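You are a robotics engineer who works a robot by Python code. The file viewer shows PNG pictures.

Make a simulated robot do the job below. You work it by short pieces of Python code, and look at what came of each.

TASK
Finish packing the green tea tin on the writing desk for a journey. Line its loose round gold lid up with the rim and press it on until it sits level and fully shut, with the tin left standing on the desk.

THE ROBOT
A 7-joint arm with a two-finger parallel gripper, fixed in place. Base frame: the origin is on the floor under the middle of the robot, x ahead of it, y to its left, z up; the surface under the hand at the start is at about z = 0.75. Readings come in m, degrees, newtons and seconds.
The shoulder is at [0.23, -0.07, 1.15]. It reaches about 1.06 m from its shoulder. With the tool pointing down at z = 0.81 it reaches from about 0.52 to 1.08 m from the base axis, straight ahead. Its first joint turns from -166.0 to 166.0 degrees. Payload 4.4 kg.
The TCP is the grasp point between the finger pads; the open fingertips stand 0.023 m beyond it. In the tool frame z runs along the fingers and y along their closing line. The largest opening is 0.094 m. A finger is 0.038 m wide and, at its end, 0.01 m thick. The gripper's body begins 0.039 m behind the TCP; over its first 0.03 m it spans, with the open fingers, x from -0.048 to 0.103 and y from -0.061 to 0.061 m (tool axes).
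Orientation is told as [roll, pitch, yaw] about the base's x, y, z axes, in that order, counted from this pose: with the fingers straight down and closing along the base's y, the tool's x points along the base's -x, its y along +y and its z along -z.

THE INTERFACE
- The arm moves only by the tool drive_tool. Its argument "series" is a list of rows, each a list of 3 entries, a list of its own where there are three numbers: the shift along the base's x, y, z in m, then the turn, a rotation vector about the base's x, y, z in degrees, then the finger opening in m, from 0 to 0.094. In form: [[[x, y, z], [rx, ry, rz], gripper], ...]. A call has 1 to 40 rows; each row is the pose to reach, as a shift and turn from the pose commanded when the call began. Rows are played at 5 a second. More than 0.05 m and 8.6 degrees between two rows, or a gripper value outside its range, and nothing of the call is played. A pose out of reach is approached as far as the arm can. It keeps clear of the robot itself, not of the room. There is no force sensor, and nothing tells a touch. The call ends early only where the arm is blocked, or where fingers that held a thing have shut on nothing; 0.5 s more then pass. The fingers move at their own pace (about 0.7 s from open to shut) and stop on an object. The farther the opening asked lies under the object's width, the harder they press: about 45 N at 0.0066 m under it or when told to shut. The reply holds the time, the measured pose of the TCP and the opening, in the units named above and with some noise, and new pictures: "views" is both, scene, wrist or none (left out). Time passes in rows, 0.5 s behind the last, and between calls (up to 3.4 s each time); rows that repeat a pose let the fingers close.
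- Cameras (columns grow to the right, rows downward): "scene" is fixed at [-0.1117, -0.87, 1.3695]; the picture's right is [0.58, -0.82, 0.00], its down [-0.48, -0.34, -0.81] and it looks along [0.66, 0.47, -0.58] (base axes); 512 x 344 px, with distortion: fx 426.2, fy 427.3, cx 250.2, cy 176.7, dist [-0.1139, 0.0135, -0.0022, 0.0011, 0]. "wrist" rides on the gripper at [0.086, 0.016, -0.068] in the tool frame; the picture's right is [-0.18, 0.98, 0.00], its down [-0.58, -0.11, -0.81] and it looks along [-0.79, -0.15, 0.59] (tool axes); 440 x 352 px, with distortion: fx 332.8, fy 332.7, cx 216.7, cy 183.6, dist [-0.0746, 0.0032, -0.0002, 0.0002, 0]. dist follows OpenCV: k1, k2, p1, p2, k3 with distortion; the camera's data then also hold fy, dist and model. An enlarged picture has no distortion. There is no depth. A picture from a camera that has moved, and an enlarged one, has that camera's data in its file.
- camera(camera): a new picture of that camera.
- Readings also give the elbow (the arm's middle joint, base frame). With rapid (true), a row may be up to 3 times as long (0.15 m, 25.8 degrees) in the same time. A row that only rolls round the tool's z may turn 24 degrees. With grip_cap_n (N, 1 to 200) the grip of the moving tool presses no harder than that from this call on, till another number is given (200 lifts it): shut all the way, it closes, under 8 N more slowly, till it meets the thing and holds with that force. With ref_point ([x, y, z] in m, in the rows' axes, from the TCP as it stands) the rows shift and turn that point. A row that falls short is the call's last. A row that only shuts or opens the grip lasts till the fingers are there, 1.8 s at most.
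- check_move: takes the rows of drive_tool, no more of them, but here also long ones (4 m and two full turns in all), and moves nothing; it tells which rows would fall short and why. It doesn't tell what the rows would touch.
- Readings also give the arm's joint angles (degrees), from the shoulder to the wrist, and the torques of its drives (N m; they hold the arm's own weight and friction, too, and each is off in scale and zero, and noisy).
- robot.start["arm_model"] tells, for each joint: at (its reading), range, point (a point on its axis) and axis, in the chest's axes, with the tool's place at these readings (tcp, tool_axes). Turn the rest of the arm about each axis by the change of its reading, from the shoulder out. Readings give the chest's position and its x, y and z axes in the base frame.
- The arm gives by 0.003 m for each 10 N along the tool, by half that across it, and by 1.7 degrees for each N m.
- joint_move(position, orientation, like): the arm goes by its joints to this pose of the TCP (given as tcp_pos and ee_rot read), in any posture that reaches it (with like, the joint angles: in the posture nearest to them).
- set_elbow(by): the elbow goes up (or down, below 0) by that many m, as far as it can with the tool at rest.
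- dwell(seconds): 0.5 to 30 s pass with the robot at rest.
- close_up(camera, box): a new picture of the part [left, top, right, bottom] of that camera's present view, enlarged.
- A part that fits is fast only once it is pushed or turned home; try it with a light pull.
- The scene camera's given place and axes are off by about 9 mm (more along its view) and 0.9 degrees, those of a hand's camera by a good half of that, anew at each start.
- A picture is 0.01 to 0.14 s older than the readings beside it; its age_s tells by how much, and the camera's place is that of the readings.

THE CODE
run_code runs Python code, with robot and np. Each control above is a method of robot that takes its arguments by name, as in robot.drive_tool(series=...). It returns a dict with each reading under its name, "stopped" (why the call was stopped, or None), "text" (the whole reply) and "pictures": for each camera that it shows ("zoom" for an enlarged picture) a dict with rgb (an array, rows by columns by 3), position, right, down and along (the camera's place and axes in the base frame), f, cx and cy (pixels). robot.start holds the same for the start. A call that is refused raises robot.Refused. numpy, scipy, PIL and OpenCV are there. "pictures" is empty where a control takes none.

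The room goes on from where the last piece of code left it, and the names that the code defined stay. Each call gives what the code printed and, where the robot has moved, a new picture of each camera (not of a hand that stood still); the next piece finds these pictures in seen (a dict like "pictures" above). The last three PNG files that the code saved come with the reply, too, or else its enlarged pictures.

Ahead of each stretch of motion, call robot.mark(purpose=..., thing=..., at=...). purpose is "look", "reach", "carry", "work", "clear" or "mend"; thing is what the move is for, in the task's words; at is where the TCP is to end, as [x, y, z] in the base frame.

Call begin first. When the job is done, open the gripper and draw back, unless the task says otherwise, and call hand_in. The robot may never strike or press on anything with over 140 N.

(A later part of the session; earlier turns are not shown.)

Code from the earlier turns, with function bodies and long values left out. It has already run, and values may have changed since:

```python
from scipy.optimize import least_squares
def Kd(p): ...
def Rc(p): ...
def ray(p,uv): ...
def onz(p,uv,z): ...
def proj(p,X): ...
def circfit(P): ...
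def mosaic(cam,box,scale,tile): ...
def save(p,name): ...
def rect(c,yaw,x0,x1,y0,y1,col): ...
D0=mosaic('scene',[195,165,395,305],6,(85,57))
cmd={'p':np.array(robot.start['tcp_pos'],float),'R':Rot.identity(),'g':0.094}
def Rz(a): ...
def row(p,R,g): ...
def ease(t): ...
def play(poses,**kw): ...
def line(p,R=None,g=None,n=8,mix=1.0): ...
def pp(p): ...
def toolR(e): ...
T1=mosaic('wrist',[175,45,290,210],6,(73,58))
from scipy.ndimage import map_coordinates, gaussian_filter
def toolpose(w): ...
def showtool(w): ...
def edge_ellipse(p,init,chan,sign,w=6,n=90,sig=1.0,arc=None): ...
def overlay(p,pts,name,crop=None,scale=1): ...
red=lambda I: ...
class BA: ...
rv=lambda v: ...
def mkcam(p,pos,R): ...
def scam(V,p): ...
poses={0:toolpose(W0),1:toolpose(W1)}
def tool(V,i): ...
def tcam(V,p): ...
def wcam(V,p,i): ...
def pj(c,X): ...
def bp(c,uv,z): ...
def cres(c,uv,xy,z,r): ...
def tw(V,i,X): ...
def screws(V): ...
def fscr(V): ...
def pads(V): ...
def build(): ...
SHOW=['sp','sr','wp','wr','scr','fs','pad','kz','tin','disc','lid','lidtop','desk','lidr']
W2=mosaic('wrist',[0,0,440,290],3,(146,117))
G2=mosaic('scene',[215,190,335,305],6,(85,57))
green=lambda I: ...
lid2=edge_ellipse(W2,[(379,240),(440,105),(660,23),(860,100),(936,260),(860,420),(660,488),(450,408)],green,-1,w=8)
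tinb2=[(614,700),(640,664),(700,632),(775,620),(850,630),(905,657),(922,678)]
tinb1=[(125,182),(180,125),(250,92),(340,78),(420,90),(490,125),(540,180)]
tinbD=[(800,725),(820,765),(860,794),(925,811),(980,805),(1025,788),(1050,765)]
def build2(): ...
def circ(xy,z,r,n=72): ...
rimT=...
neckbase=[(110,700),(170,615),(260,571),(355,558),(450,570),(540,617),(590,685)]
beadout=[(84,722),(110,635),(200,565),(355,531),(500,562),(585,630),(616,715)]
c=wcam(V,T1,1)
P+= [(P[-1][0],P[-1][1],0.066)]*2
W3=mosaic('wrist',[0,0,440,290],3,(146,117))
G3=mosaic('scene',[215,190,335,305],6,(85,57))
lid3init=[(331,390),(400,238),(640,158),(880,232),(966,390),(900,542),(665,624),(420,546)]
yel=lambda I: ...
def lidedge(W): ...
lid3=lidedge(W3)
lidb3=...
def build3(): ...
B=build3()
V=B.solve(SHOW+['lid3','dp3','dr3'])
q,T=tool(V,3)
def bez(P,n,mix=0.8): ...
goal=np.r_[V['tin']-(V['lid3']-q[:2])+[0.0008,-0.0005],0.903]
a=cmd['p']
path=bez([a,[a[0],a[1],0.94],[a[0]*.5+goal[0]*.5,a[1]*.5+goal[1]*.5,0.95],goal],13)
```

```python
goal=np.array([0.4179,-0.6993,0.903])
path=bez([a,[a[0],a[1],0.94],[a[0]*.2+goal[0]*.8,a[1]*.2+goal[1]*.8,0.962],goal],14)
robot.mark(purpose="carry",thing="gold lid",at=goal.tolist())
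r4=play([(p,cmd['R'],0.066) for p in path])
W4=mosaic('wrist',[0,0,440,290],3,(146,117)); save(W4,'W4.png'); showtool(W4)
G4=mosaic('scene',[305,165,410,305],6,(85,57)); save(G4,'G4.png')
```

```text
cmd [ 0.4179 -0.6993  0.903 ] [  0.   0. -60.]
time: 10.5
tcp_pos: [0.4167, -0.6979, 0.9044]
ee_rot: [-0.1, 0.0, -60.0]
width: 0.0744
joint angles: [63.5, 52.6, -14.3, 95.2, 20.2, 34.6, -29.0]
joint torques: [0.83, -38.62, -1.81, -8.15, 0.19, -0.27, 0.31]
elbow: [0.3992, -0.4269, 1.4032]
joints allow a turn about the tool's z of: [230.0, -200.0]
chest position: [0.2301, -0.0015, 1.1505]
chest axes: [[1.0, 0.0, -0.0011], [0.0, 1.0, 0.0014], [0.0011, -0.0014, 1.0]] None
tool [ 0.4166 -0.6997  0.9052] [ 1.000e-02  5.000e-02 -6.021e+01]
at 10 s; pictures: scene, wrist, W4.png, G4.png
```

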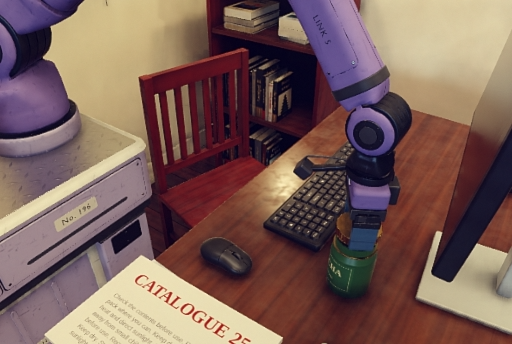

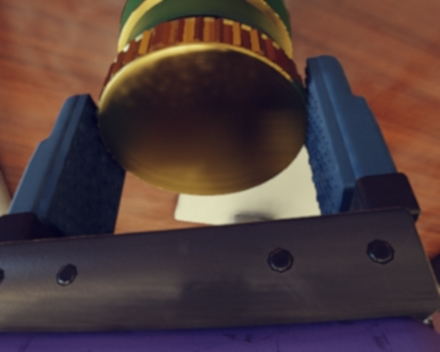

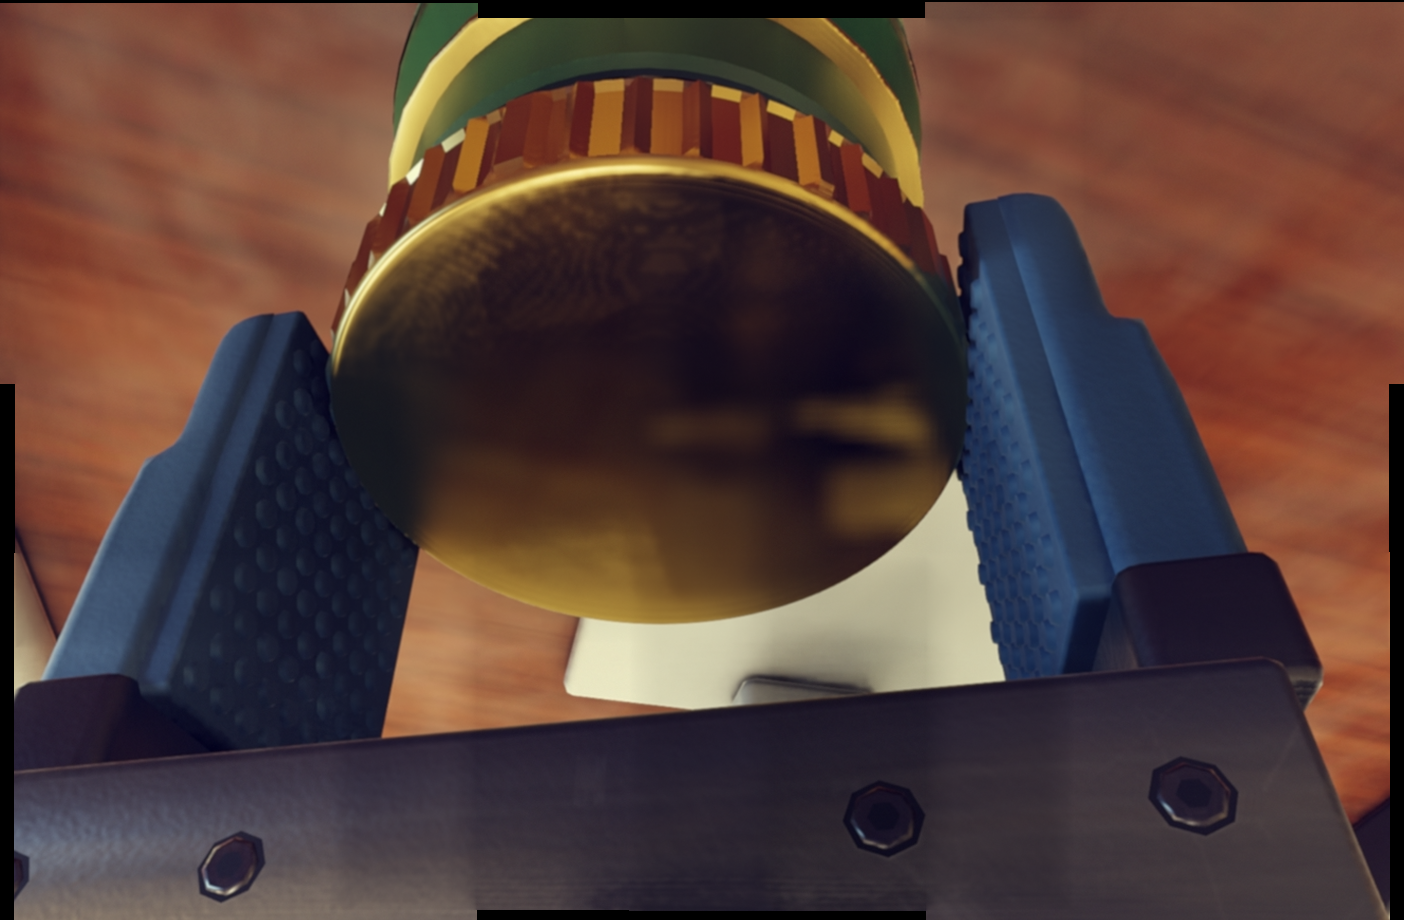

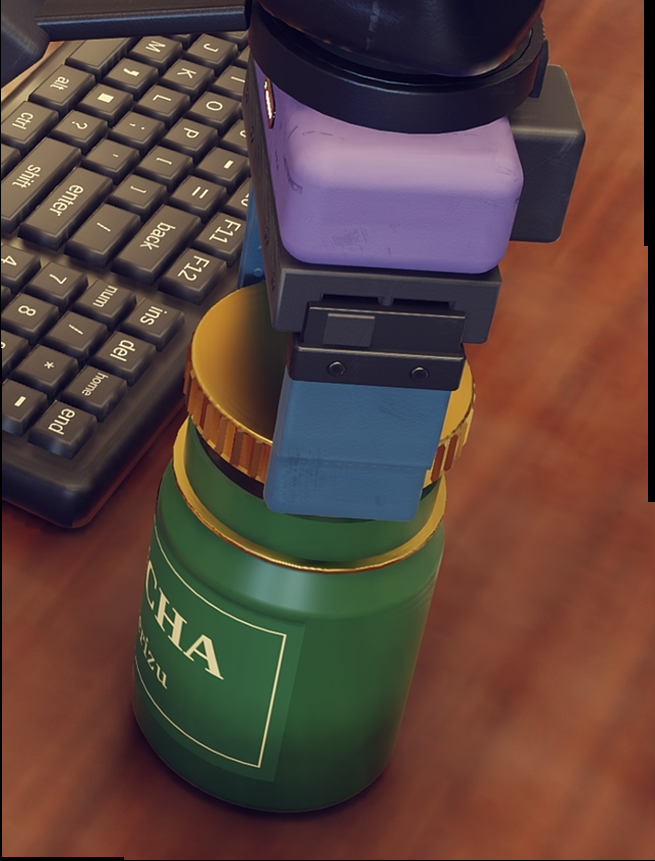

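```python
poses[4]=toolpose(W4)
T4=mosaic('wrist',[105,0,310,105],6,(73,58))
L4=mosaic('scene',[322,205,392,265],9,(60,40))
def edge_model(c,img,xy,z,r,chan,sign,w=6,n=120,arc=None,sig=1.0):
    I=gaussian_filter(chan(img['rgb'].astype(float)),sig); Q=pj(c,circ(xy,z,r,n)); Qo=pj(c,circ(xy,z,r+1e-3,n)); out=[]
    for i,q in enumerate(Q):
        if (arc and not arc(q)) or q[0]<w or q[1]<w or q[0]>I.shape[1]-w or q[1]>I.shape[0]-w: continue
        t=Q[(i+1)%n]-Q[i-1]; nn=np.array([t[1],-t[0]]); nn/=np.linalg.norm(nn); nn*=np.sign(nn@(Qo[i]-q))
        s=np.arange(-w,w,0.1); v=map_coordinates(I,[q[1]+s*nn[1],q[0]+s*nn[0]],order=3,prefilter=False)
        g=np.gradient(v)*sign; k=g.argmax()
        if 2<k<len(s)-3: out.append(q+s[k]*nn)
    return np.array(out)
V['dp4']=np.zeros(3);V['dr4']=np.zeros(3)
q3,T3=tool(V,3); lidT=T3.T@(np.r_[V['lid3'],V['lidtop'][0]]-q3)
l4=tw(V,4,lidT); print('lid',l4,'tin',V['tin'])
c=wcam(V,T4,4)
overlay(T4,[pj(c,circ(V['tin'],0.8524,0.0379)),pj(c,circ(V['tin'],0.8535,0.0345)),pj(c,circ(V['tin'],0.8684,0.035)),pj(c,circ(V['tin'],0.8684,0.0327))],'o1.png')
c=scam(V,L4)
overlay(L4,[pj(c,circ(V['tin'],0.8524,0.0379)),pj(c,circ(l4[:2],l4[2],V['lidtop'][1])),pj(c,circ(l4[:2],l4[2]-0.0138,V['lidr'][0]))],'o2.png',scale=2)
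save(T4,'T4.png')
```

```text
lid [ 0.417097   -0.70074437  0.8924867 ] tin [ 0.41750403 -0.69972206]
at 10 s; pictures: o1.png, o2.png, T4.png
```

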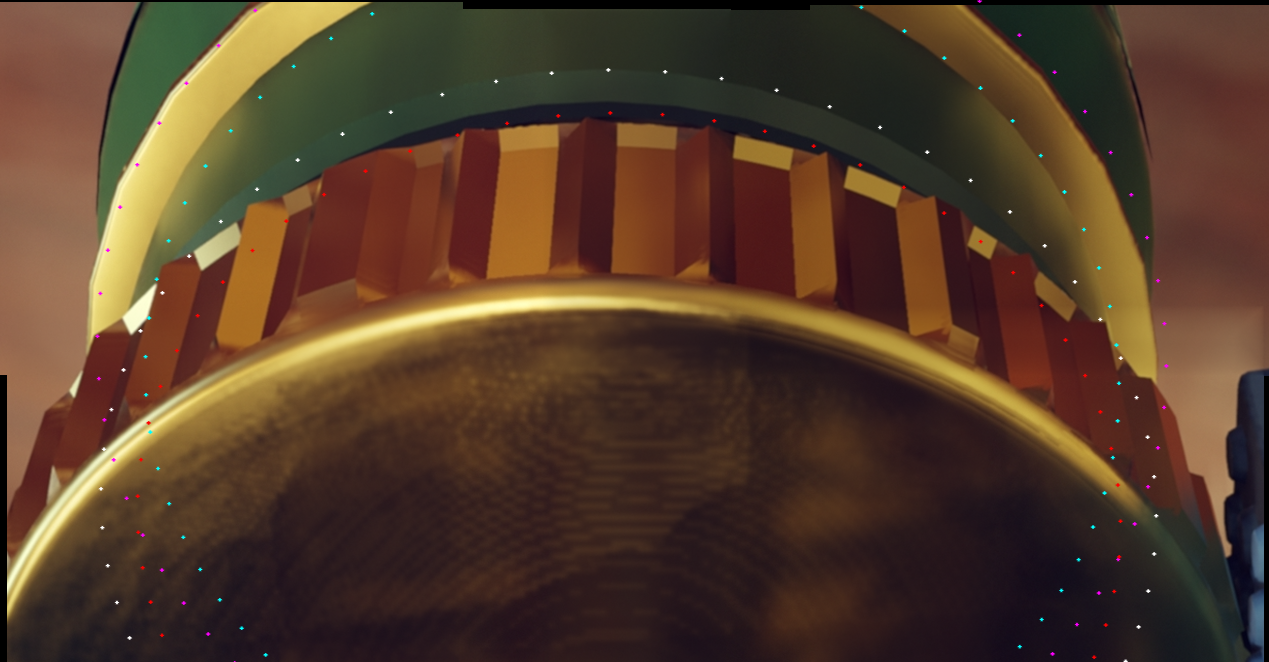

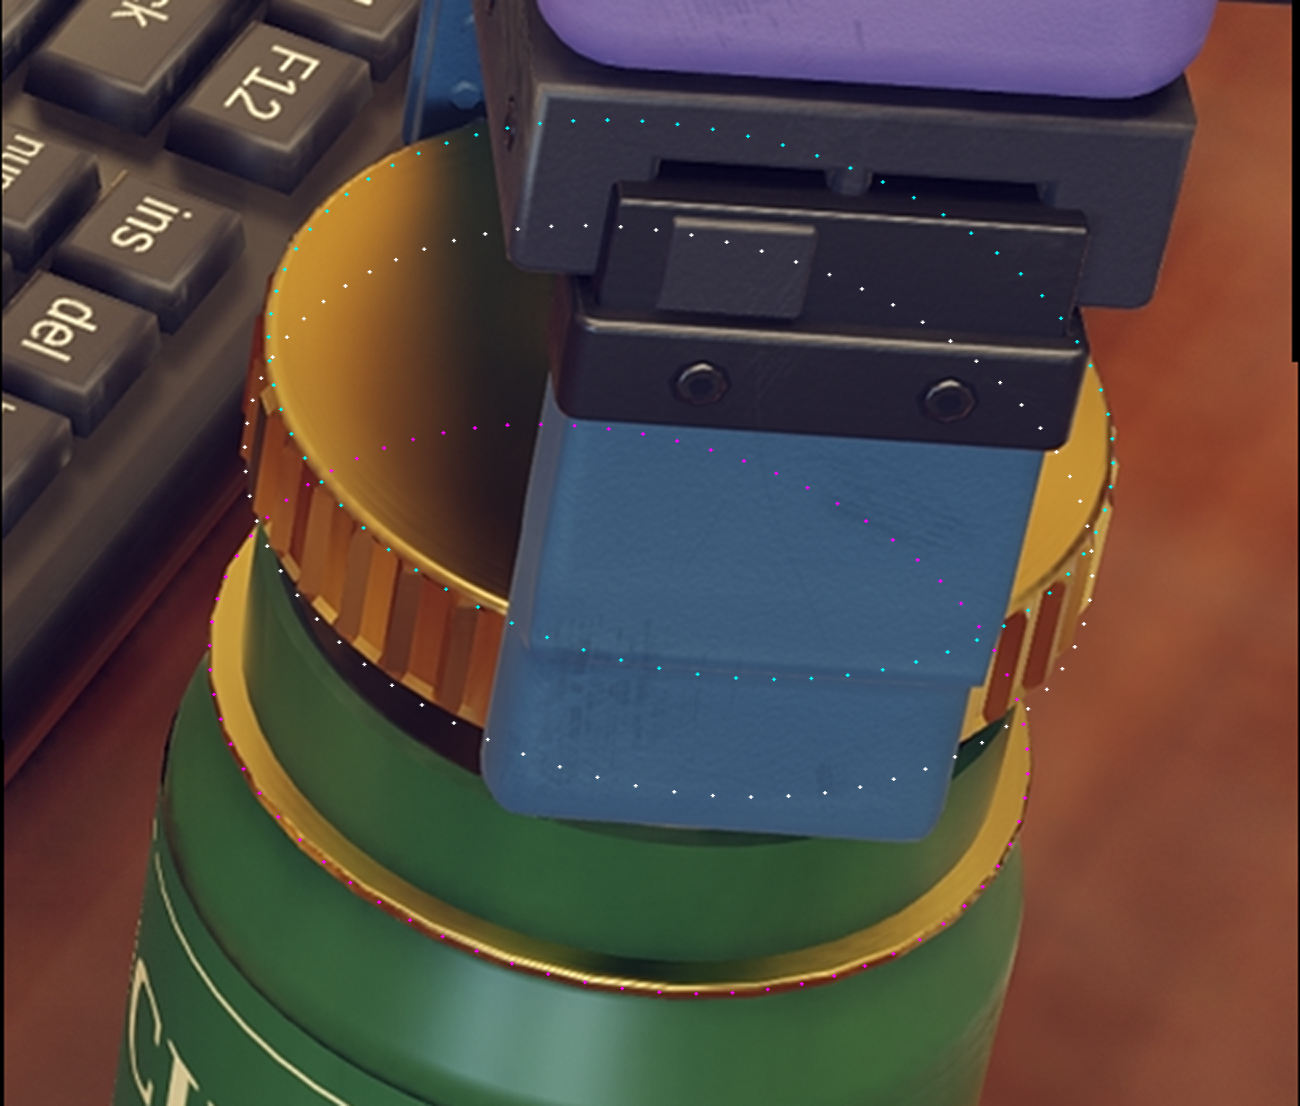

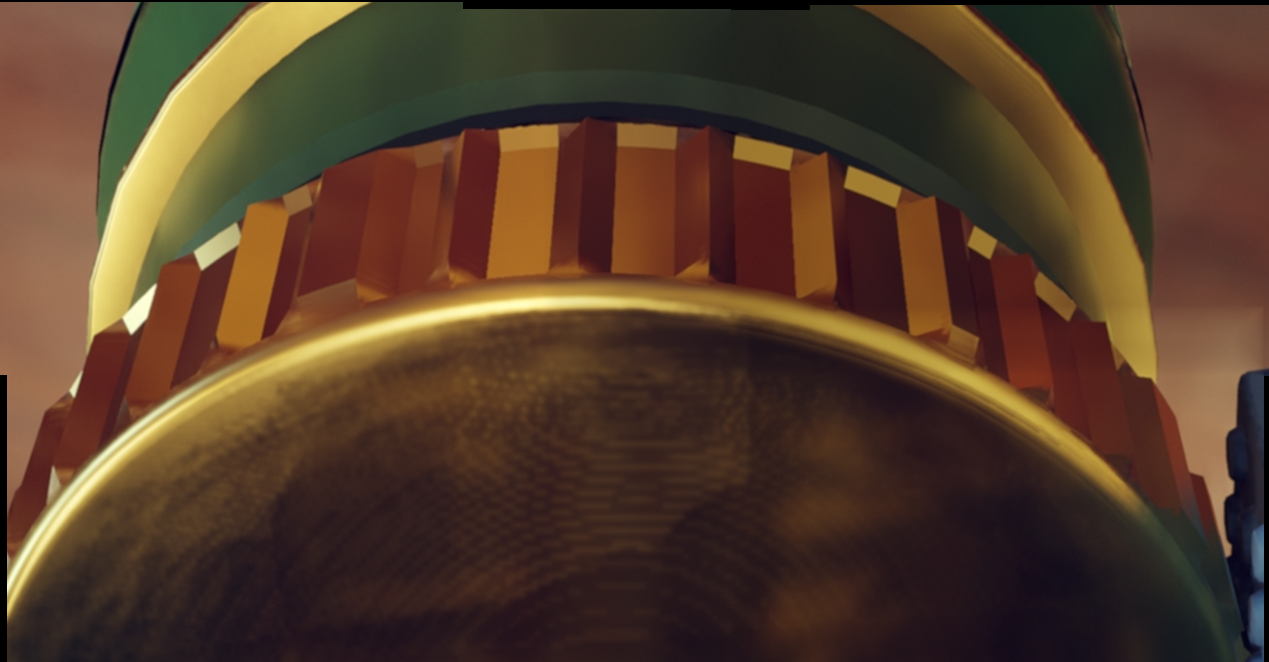

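```python
bead4=[(255,4),(215,42),(167,94),(143,135),(118,180),(103,230),(89,285),(88,330),(972,5),(1008,38),(1045,76),(1075,123),(1103,168),(1125,220),(1146,275),(1157,350)]
c=wcam(V,T4,4)
sh=-0.0007*poses[4][1][:2,1]
rimo4=edge_model(c,T4,V['tin']+sh,0.8684,0.035,lambda I:I[...,2],-1,w=12,n=180,arc=lambda q:q[1]<190 and q[0]<900,sig=2)
rimi4=edge_model(c,T4,V['tin']+sh,0.8684,0.0333,green,1,w=10,n=180,arc=lambda q:q[1]<150,sig=1.5)
c=scam(V,L4)
lidL=edge_model(c,L4,l4[:2],l4[2]+0.0006,V['lidtop'][1],red,-1,w=6,n=180,arc=lambda q:(q[0]<200 and q[1]<160) or (q[0]>546 and 180<q[1]<230))
lidL=np.r_[lidL,edge_model(c,L4,l4[:2],l4[2]+0.0006,V['lidtop'][1],green,-1,w=4,n=180,arc=lambda q:(185<q[0]<250 and q[1]>230))]
beadL=edge_model(c,L4,V['tin'],0.8524,0.0379,lambda I:(I[...,0]-I[...,1])/(I[...,0]+I[...,1]+20),-1,w=5,n=120,arc=lambda q:(q[0]<125 and q[1]>275) or q[1]>440)
c=wcam(V,T1,1)
bead1=edge_model(c,T1,V['tin'],0.8524,0.0379,lambda I:(I[...,0]-I[...,1])/(I[...,0]+I[...,1]+20),-1,w=7,n=120,arc=lambda q:q[1]<660)
rimo1=edge_model(c,T1,V['tin'],0.8684,0.035,green,-1,w=6,n=120,arc=lambda q:q[1]<730)
rimo1=np.r_[rimo1,edge_model(c,T1,V['tin'],0.8684,0.035,red,1,w=6,n=120,arc=lambda q:q[1]>800)]
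c=scam(V,D0)
rimoD=edge_model(c,D0,V['tin'],0.8684,0.035,green,-1,w=3,n=120,arc=lambda q:q[1]>470 or q[1]<400)
def build4():
    B=build3()
    B.var('bead',[0.8524,0.0379]);B.var('rim',[0.8684,0.035,0.0333])
    def L(V):
        q3,T3=tool(V,3); return tw(V,4,T3.T@(np.r_[V['lid3'],V['lidtop'][0]]-q3))
    B.L=L
    B.add('bead4',lambda V:cres(wcam(V,T4,4),bead4,V['tin'],*V['bead'])/3)
    B.add('bead1',lambda V:cres(wcam(V,T1,1),bead1,V['tin'],*V['bead'])/4)
    B.add('beadL',lambda V:cres(scam(V,L4),beadL,V['tin'],*V['bead'])/3)
    B.add('rimo4',lambda V:cres(wcam(V,T4,4),rimo4,V['tin'],*V['rim'][:2])/4)
    B.add('rimi4',lambda V:cres(wcam(V,T4,4),rimi4,V['tin'],*V['rim'][[0,2]])/4)
    B.add('rimo1',lambda V:cres(wcam(V,T1,1),rimo1,V['tin'],*V['rim'][:2])/3)
    B.add('rimoD',lambda V:cres(scam(V,D0),rimoD,V['tin'],*V['rim'][:2])/2)
    B.add('lidL',lambda V:cres(scam(V,L4),lidL,L(V)[:2],L(V)[2],V['lidtop'][1])/2)
    B.add('fs4',lambda V:(pj(scam(V,L4),tw(V,4,fscr(V)+[0,(0.0941-0.0744)/2,0]))-[(351,191),(474,199.5)])/1.5)
    return B
B=build4(); V=B.solve(SHOW+['bead','rim','dp4','dr4'])
l4=B.L(V); print('lid',l4,'tin-lid',V['tin']-l4[:2]); q,T=tool(V,4); print(q,T.T@np.r_[V['tin']-l4[:2],0])
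overlay(T4,[rimo4,rimi4,pj(wcam(V,T4,4),circ(V['tin'],*V['bead']))],'o1.png')
overlay(L4,[lidL,beadL,pj(scam(V,L4),circ(l4[:2],l4[2],V['lidtop'][1]))],'o2.png',scale=2)
```

```text
sp [-0.0029  0.0125 -0.0022] +- [0.0016 0.0018 0.0015]
sr [ 0.0037 -0.0026  0.0032] +- [0.0016 0.0015 0.0027]
wp [-0.0007  0.0045 -0.0048] +- [0.0004 0.0002 0.0006]
wr [-0.0019 -0.0021 -0.001 ] +- [0.0012 0.0015 0.0024]
scr [ 0.0269 -0.0485  0.0395  0.0217] +- [0.0004 0.0006 0.0002 0.0002]
fs [ 0.01   -0.0626 -0.0331] +- [0.0001 0.0004 0.0006]
pad [ 0.019   0.0482  0.0231 -0.028 ] +- [0.0002 0.0002 0.0004 0.0005]
kz [0.7705] +- [0.0013]
tin [ 0.4172 -0.7   ] +- [0.0004 0.0005]
disc [0.8673 0.0325] +- [0.0006 0.0001]
lid [ 0.35   -0.5824] +- [0.0004 0.0004]
lidtop [0.7634 0.0377] +- [0.0007 0.0001]
desk [0.7496] +- [0.0009]
lidr [0.0383] +- [0.0003]
bead [0.8514 0.038 ] +- [0.0007 0.0001]
rim [0.8678 0.0352 0.0335] +- [0.0006 0.0001 0.0001]
dp4 [0.0004 0.0004 0.    ] +- [0.0004 0.0004 0.0003]
dr4 [0.0011 0.0006 0.0005] +- [0.0015 0.0013 0.0015]
{'kD': 0.49, 'k0': 0.53, 'k1': 0.32, 'kz': 0.46, 'scrG': 0.34, 'scrW': 0.29, 'fs0': 0.28, 'fs1': 0.31, 'padW': 1.82, 'padG': 1.38, 'discD': 0.31, 'discT': 0.35, 'lidD': 0.44, 'lid1': 0.33, 'lidbot': 0.5, 'lid2': 0.64, 'fs2': 0.57, 'tb2': 0.46, 'tb1': 0.54, 'tbD': 1.53, 'lid3': 0.72, 'lidb3': 0.29, 'lidG3': 1.45, 'fs3': 1.26, 'bead4': 0.79, 'bead1': 0.23, 'beadL': 0.53, 'rimo4': 0.09, 'rimi4': 0.12, 'rimo1': 0.35, 'rimoD': 0.16, 'lidL': 0.41, 'fs4': 0.41}
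lid [ 0.41748336 -0.70030374  0.89258868] tin-lid [-0.00025946  0.00027617]
[ 0.41703359 -0.69935339  0.9052671 ] [ 3.68624613e-04 -8.77642307e-05  7.46603616e-07]
at 10 s; pictures: o1.png, o2.png
```

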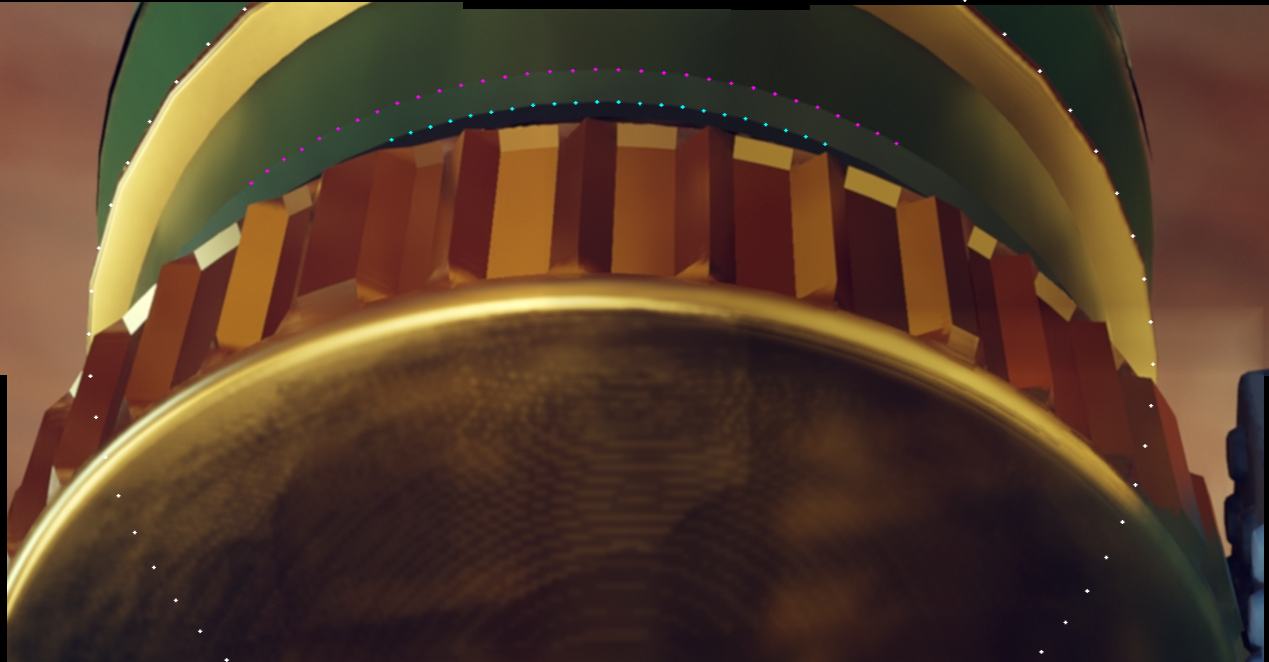

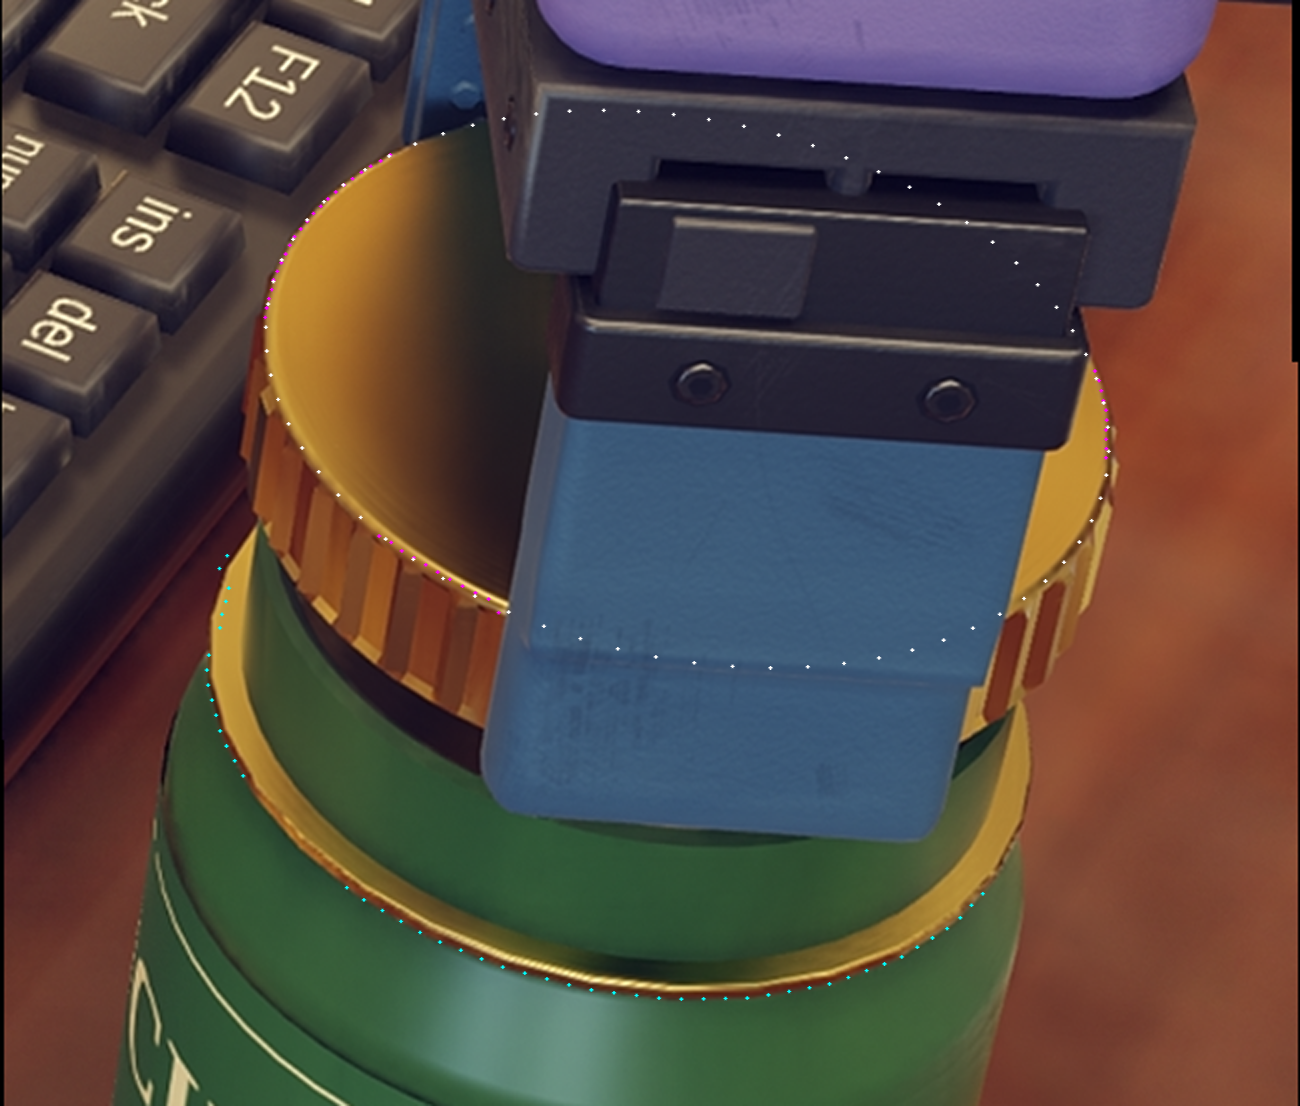

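```python
robot.mark(purpose="carry",thing="gold lid",at=[0.4177,-0.6990,0.881])
r5=play(line([0.4177,-0.6990,0.881],n=7,mix=0.6))
T5=mosaic('wrist',[90,0,325,205],4,(110,88)); save(T5,'T5.png'); showtool(T5)
L5=mosaic('scene',[322,205,392,265],9,(60,40)); overlay(L5,[],'L5.png',scale=2)
```

```text
cmd [ 0.4177 -0.699   0.881 ] [  0.   0. -60.]
time: 11.9
tcp_pos: [0.4165, -0.697, 0.884]
ee_rot: [-0.1, 0.1, -60.0]
width: 0.0744
joint angles: [64.0, 54.5, -13.6, 94.7, 20.5, 33.2, -29.3]
joint torques: [0.8, -35.09, -2.11, -7.56, 0.06, -0.62, 0.34]
elbow: [0.3982, -0.4387, 1.3873]
joints allow a turn about the tool's z of: [230.0, -200.0]
chest position: [0.2301, -0.0013, 1.1505]
chest axes: [[1.0, 0.0, -0.001], [0.0, 1.0, 0.0012], [0.001, -0.0012, 1.0]] None
tool [ 0.4156 -0.699   0.8853] [ 5.000e-02  8.000e-02 -6.025e+01]
at 12 s; pictures: scene, wrist, T5.png, L5.png
```

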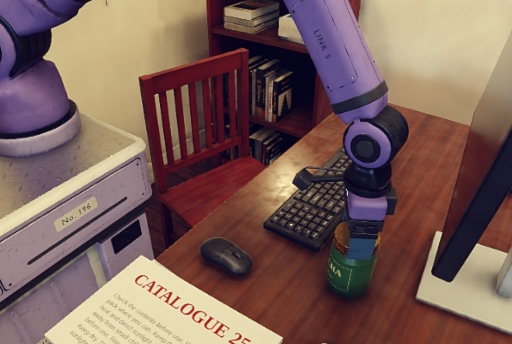

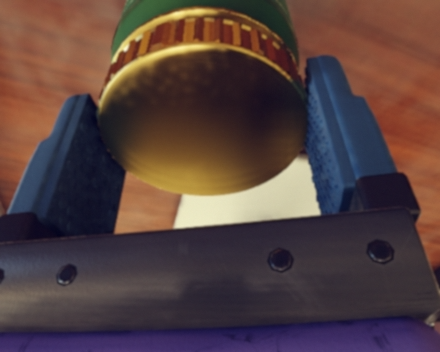

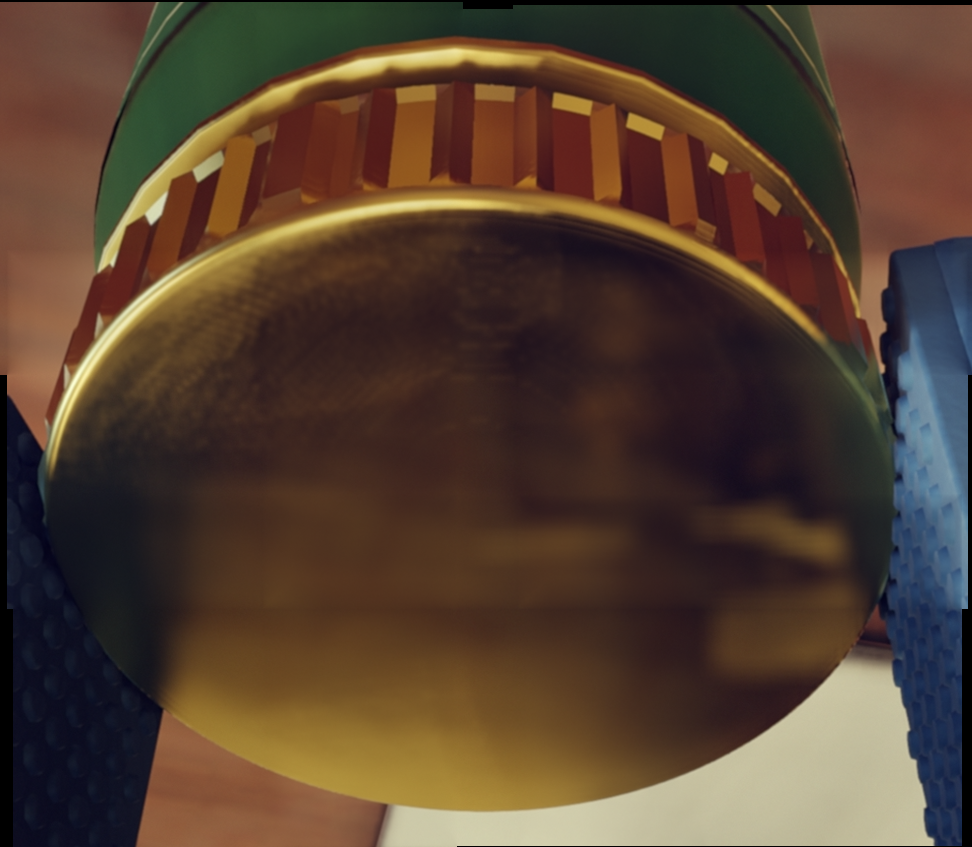

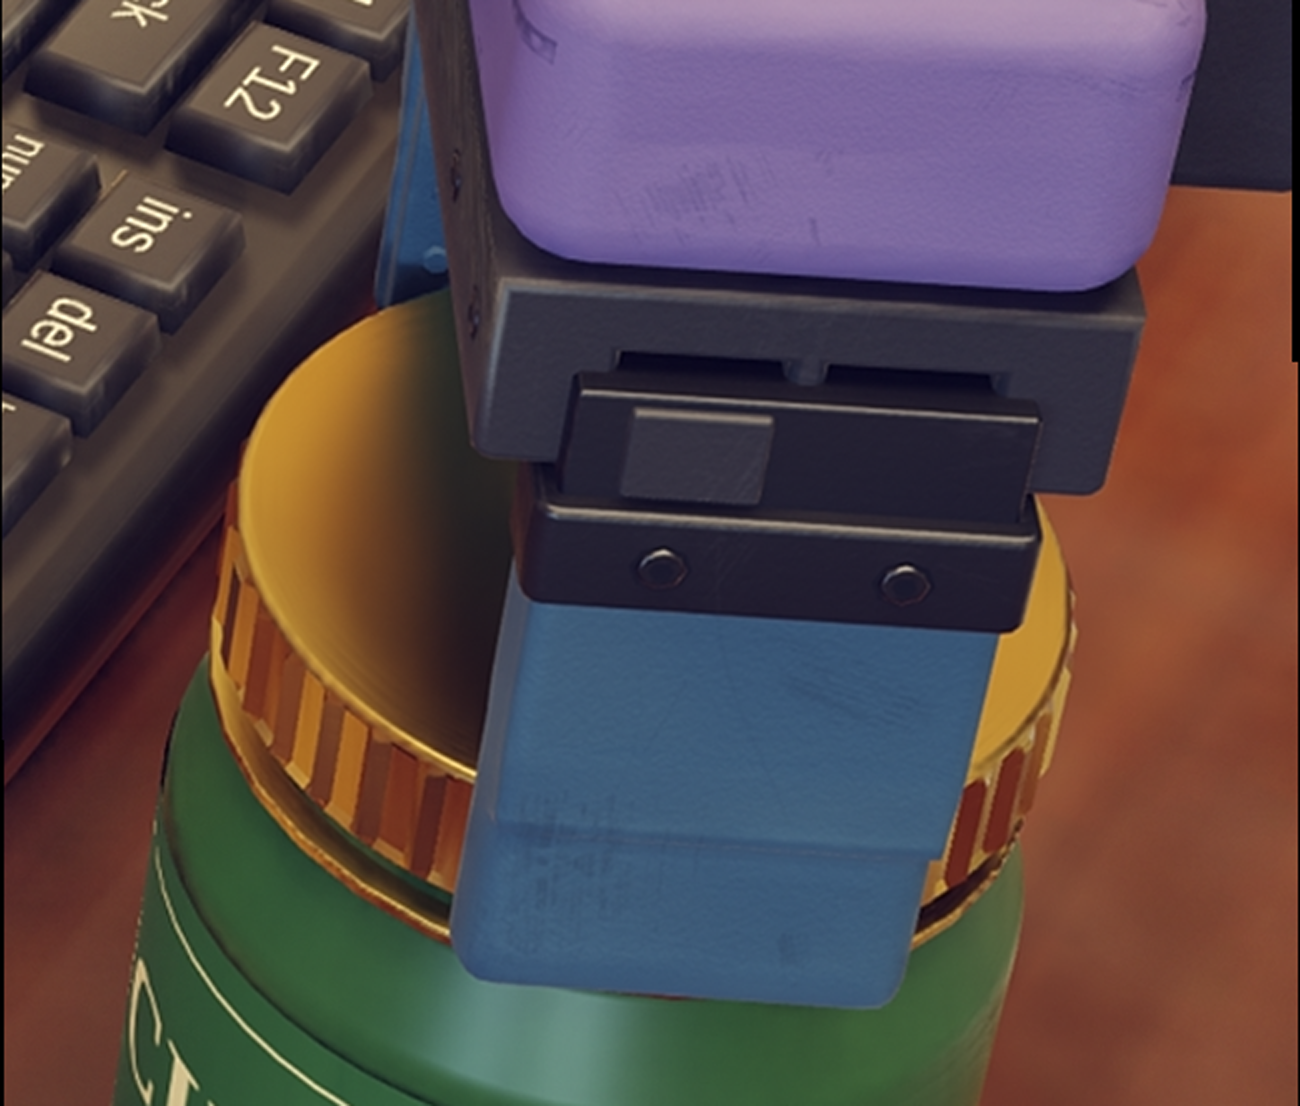

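```python
robot.mark(purpose="work",thing="gold lid",at=[0.4179,-0.6992,0.880])
r6=play(line([0.4179,-0.6992,0.868],n=6,mix=0.5))
T6=mosaic('wrist',[90,0,325,205],4,(110,88)); save(T6,'T6.png'); showtool(T6)
L6=mosaic('scene',[322,205,392,265],9,(60,40)); overlay(L6,[],'L6.png',scale=2)
```

```text
cmd [ 0.4179 -0.6992  0.868 ] [  0.   0. -60.]
time: 13.2
tcp_pos: [0.4181, -0.6971, 0.8817]
ee_rot: [0.0, -0.2, -60.1]
width: 0.0744
joint angles: [64.2, 54.8, -13.4, 94.6, 20.6, 32.9, -29.3]
joint torques: [0.06, -19.07, 0.32, -4.68, 0.27, -1.77, 0.22]
elbow: [0.3964, -0.4381, 1.3827]
joints allow a turn about the tool's z of: [230.0, -200.0]
chest position: [0.2306, -0.0008, 1.1495]
chest axes: [[1.0, 0.0, -0.0006], [0.0, 1.0, 0.0003], [0.0006, -0.0003, 1.0]] None
tool [ 0.4164 -0.6993  0.8819] [  0.07  -0.11 -60.26]
at 13 s; pictures: scene, wrist, T6.png, L6.png
```

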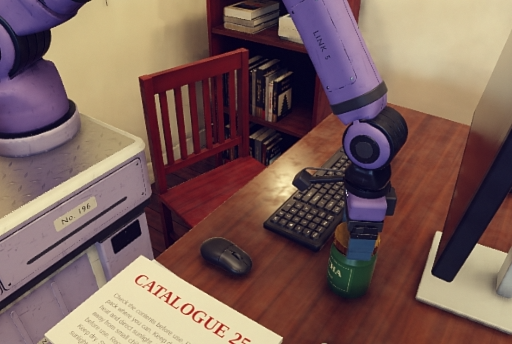

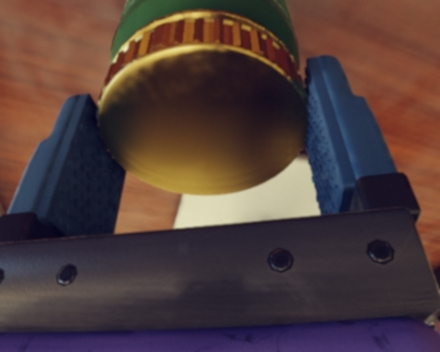

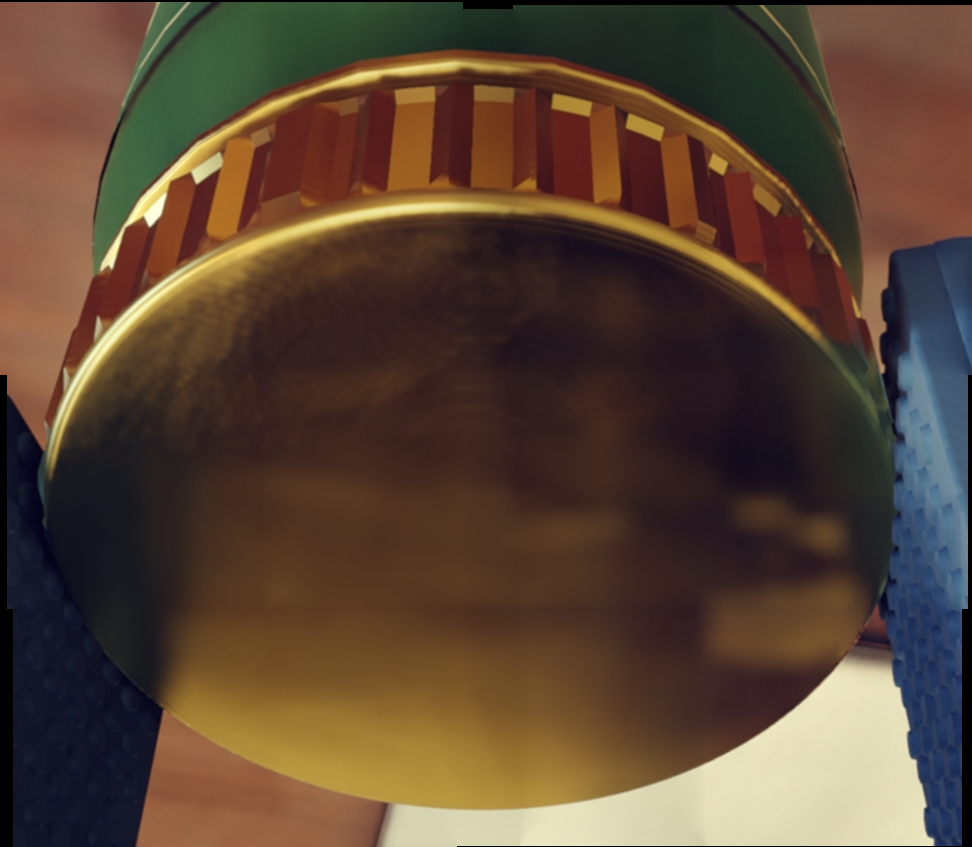

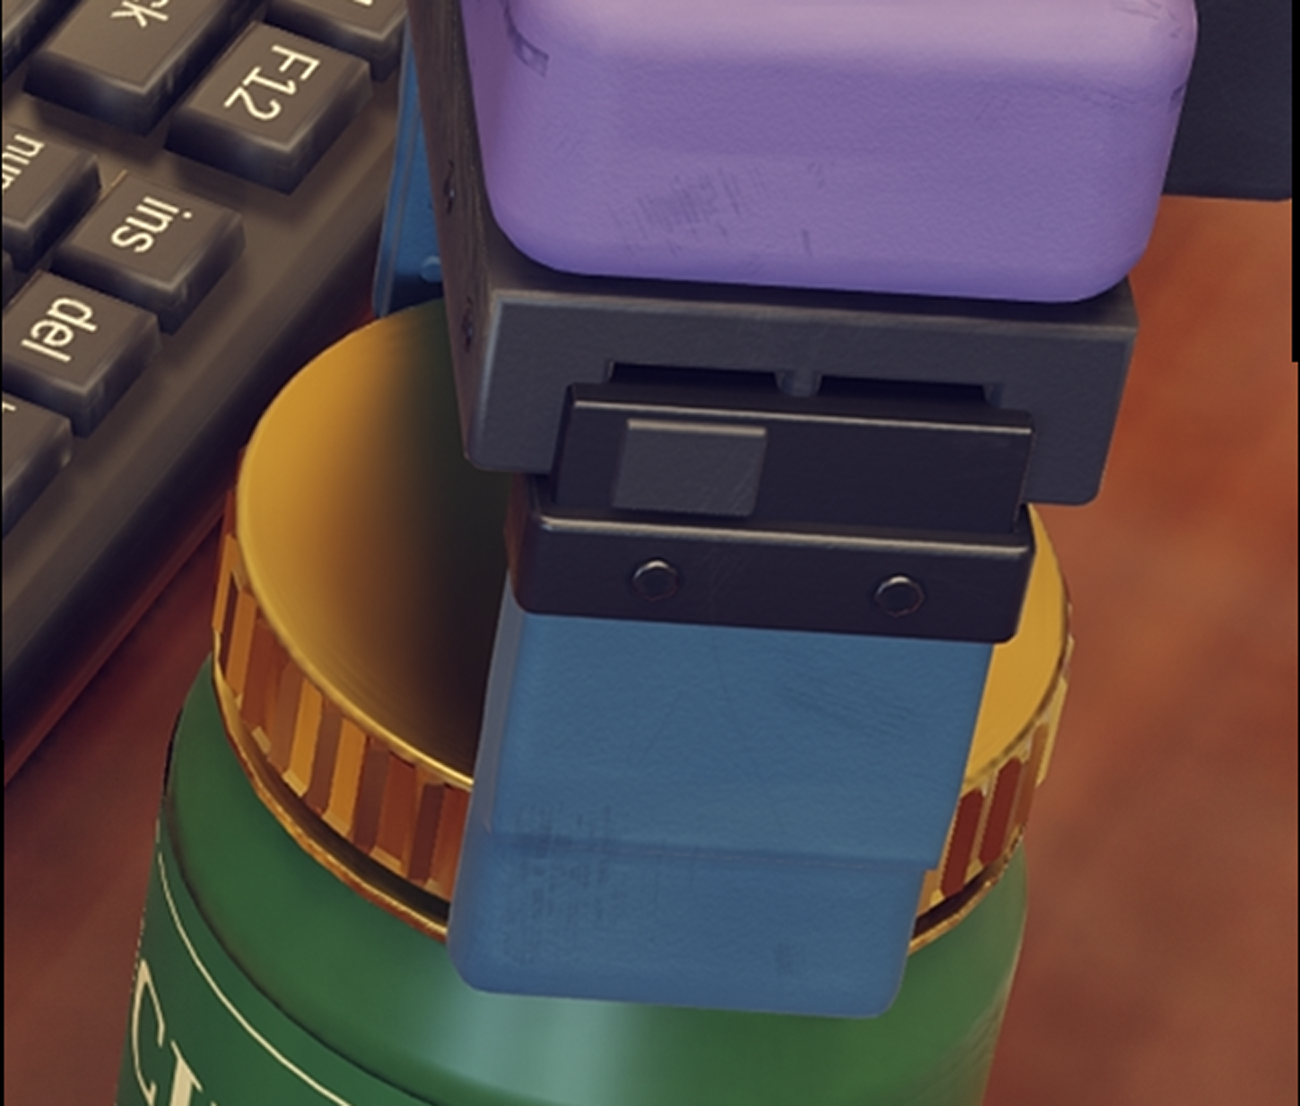

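```python
def lidfit(L,z0,arcs=None):
    c=scam(V,L)
    a=edge_model(c,L,V['tin'],z0,V['lidtop'][1],red,-1,w=7,n=180,arc=lambda q:(q[0]<185 and q[1]<235) or (q[0]>522 and 262<q[1]<305))
    b=edge_model(c,L,V['tin'],z0,V['lidtop'][1],green,-1,w=6,n=180,arc=lambda q:(170<q[0]<230 and q[1]>300))
    P=np.r_[a,b]; u=np.array([0.306,-0.952])
    s=least_squares(lambda x:cres(c,P,V['tin']+u*x[1],x[0],V['lidtop'][1]),[z0,0],x_scale=1e-3,loss='soft_l1')
    return s.x.round(4),s.fun.std().round(2),len(P)
print(lidfit(L5,0.872),lidfit(L6,0.8705))
for T,P in ((T5,[(140,187),(195,128),(275,78),(365,47),(460,37),(555,45),(645,70),(725,116),(792,174),(835,238)]),(T6,[(140,197),(195,140),(275,90),(365,59),(460,49),(555,57),(645,82),(725,128),(792,186),(835,250)])):
    c=tcam(V,T); s=least_squares(lambda x:cres(c,P,[-0.0012,x[1]],x[0],V['bead'][1]),[0.032,0],x_scale=1e-3); print('bead in tool',s.x.round(4),s.fun.round(1))
q3,T3=tool(V,3); print('lid top/bottom in tool',T3.T@(np.r_[V['lid3'],V['lidtop'][0]]-q3),T3.T@(np.r_[V['lid3'],V['desk'][0]]-q3))
print(V['rim'],V['bead'])
```

```text
(array([8.72e-01, 3.00e-04]), np.float64(0.72), 42) (array([8.708e-01, 2.000e-04]), np.float64(0.82), 38)
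bead in tool [0.0344 0.0001] [ 1.6  1.2 -0.1 -0.1 -1.3 -1.   0.9 -0.9  1.2  1.5]
bead in tool [0.0324 0.0001] [ 0.1 -0.4 -0.4  0.4 -0.3 -0.   1.4 -1.   0.2 -0.4]
lid top/bottom in tool [-1.07473772e-03 -8.61321599e-05  1.26761729e-02] [-1.15229455e-03 -7.86698757e-05  2.65243503e-02]
[0.86780281 0.03518108 0.03347215] [0.85136494 0.03803163]
at 13 s; pictures: none, as the robot has not moved
```

```python
robot.mark(purpose="work",thing="gold lid",at=[0.4179,-0.6992,0.880])
r7=play(line([0.4179,-0.6992,0.860],n=4,mix=0.5))
T7=mosaic('wrist',[90,0,325,205],4,(110,88)); save(T7,'T7.png'); showtool(T7)
L7=mosaic('scene',[322,205,392,265],9,(60,40)); overlay(L7,[],'L7.png',scale=2)
print(lidfit(L7,0.870))
```

```text
cmd [ 0.4179 -0.6992  0.86  ] [  0.   0. -60.]
time: 14.2
tcp_pos: [0.417, -0.6978, 0.8774]
ee_rot: [-0.2, -0.4, -60.5]
width: 0.0743
joint angles: [64.2, 55.4, -13.3, 94.4, 20.8, 32.3, -29.1]
joint torques: [-0.25, -14.87, 2.56, -1.95, 0.29, -0.98, 0.21]
elbow: [0.3972, -0.4429, 1.3833]
joints allow a turn about the tool's z of: [230.0, -200.0]
chest position: [0.2305, -0.0008, 1.1496]
chest axes: [[1.0, -0.0001, -0.0005], [0.0001, 1.0, 0.0002], [0.0005, -0.0002, 1.0]] None
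tool [ 0.4165 -0.6989  0.878 ] [-6.000e-02 -4.400e-01 -6.052e+01]
(array([8.709e-01, 4.000e-04]), np.float64(0.45), 36)
at 14 s; pictures: scene, wrist, T7.png, L7.png
```

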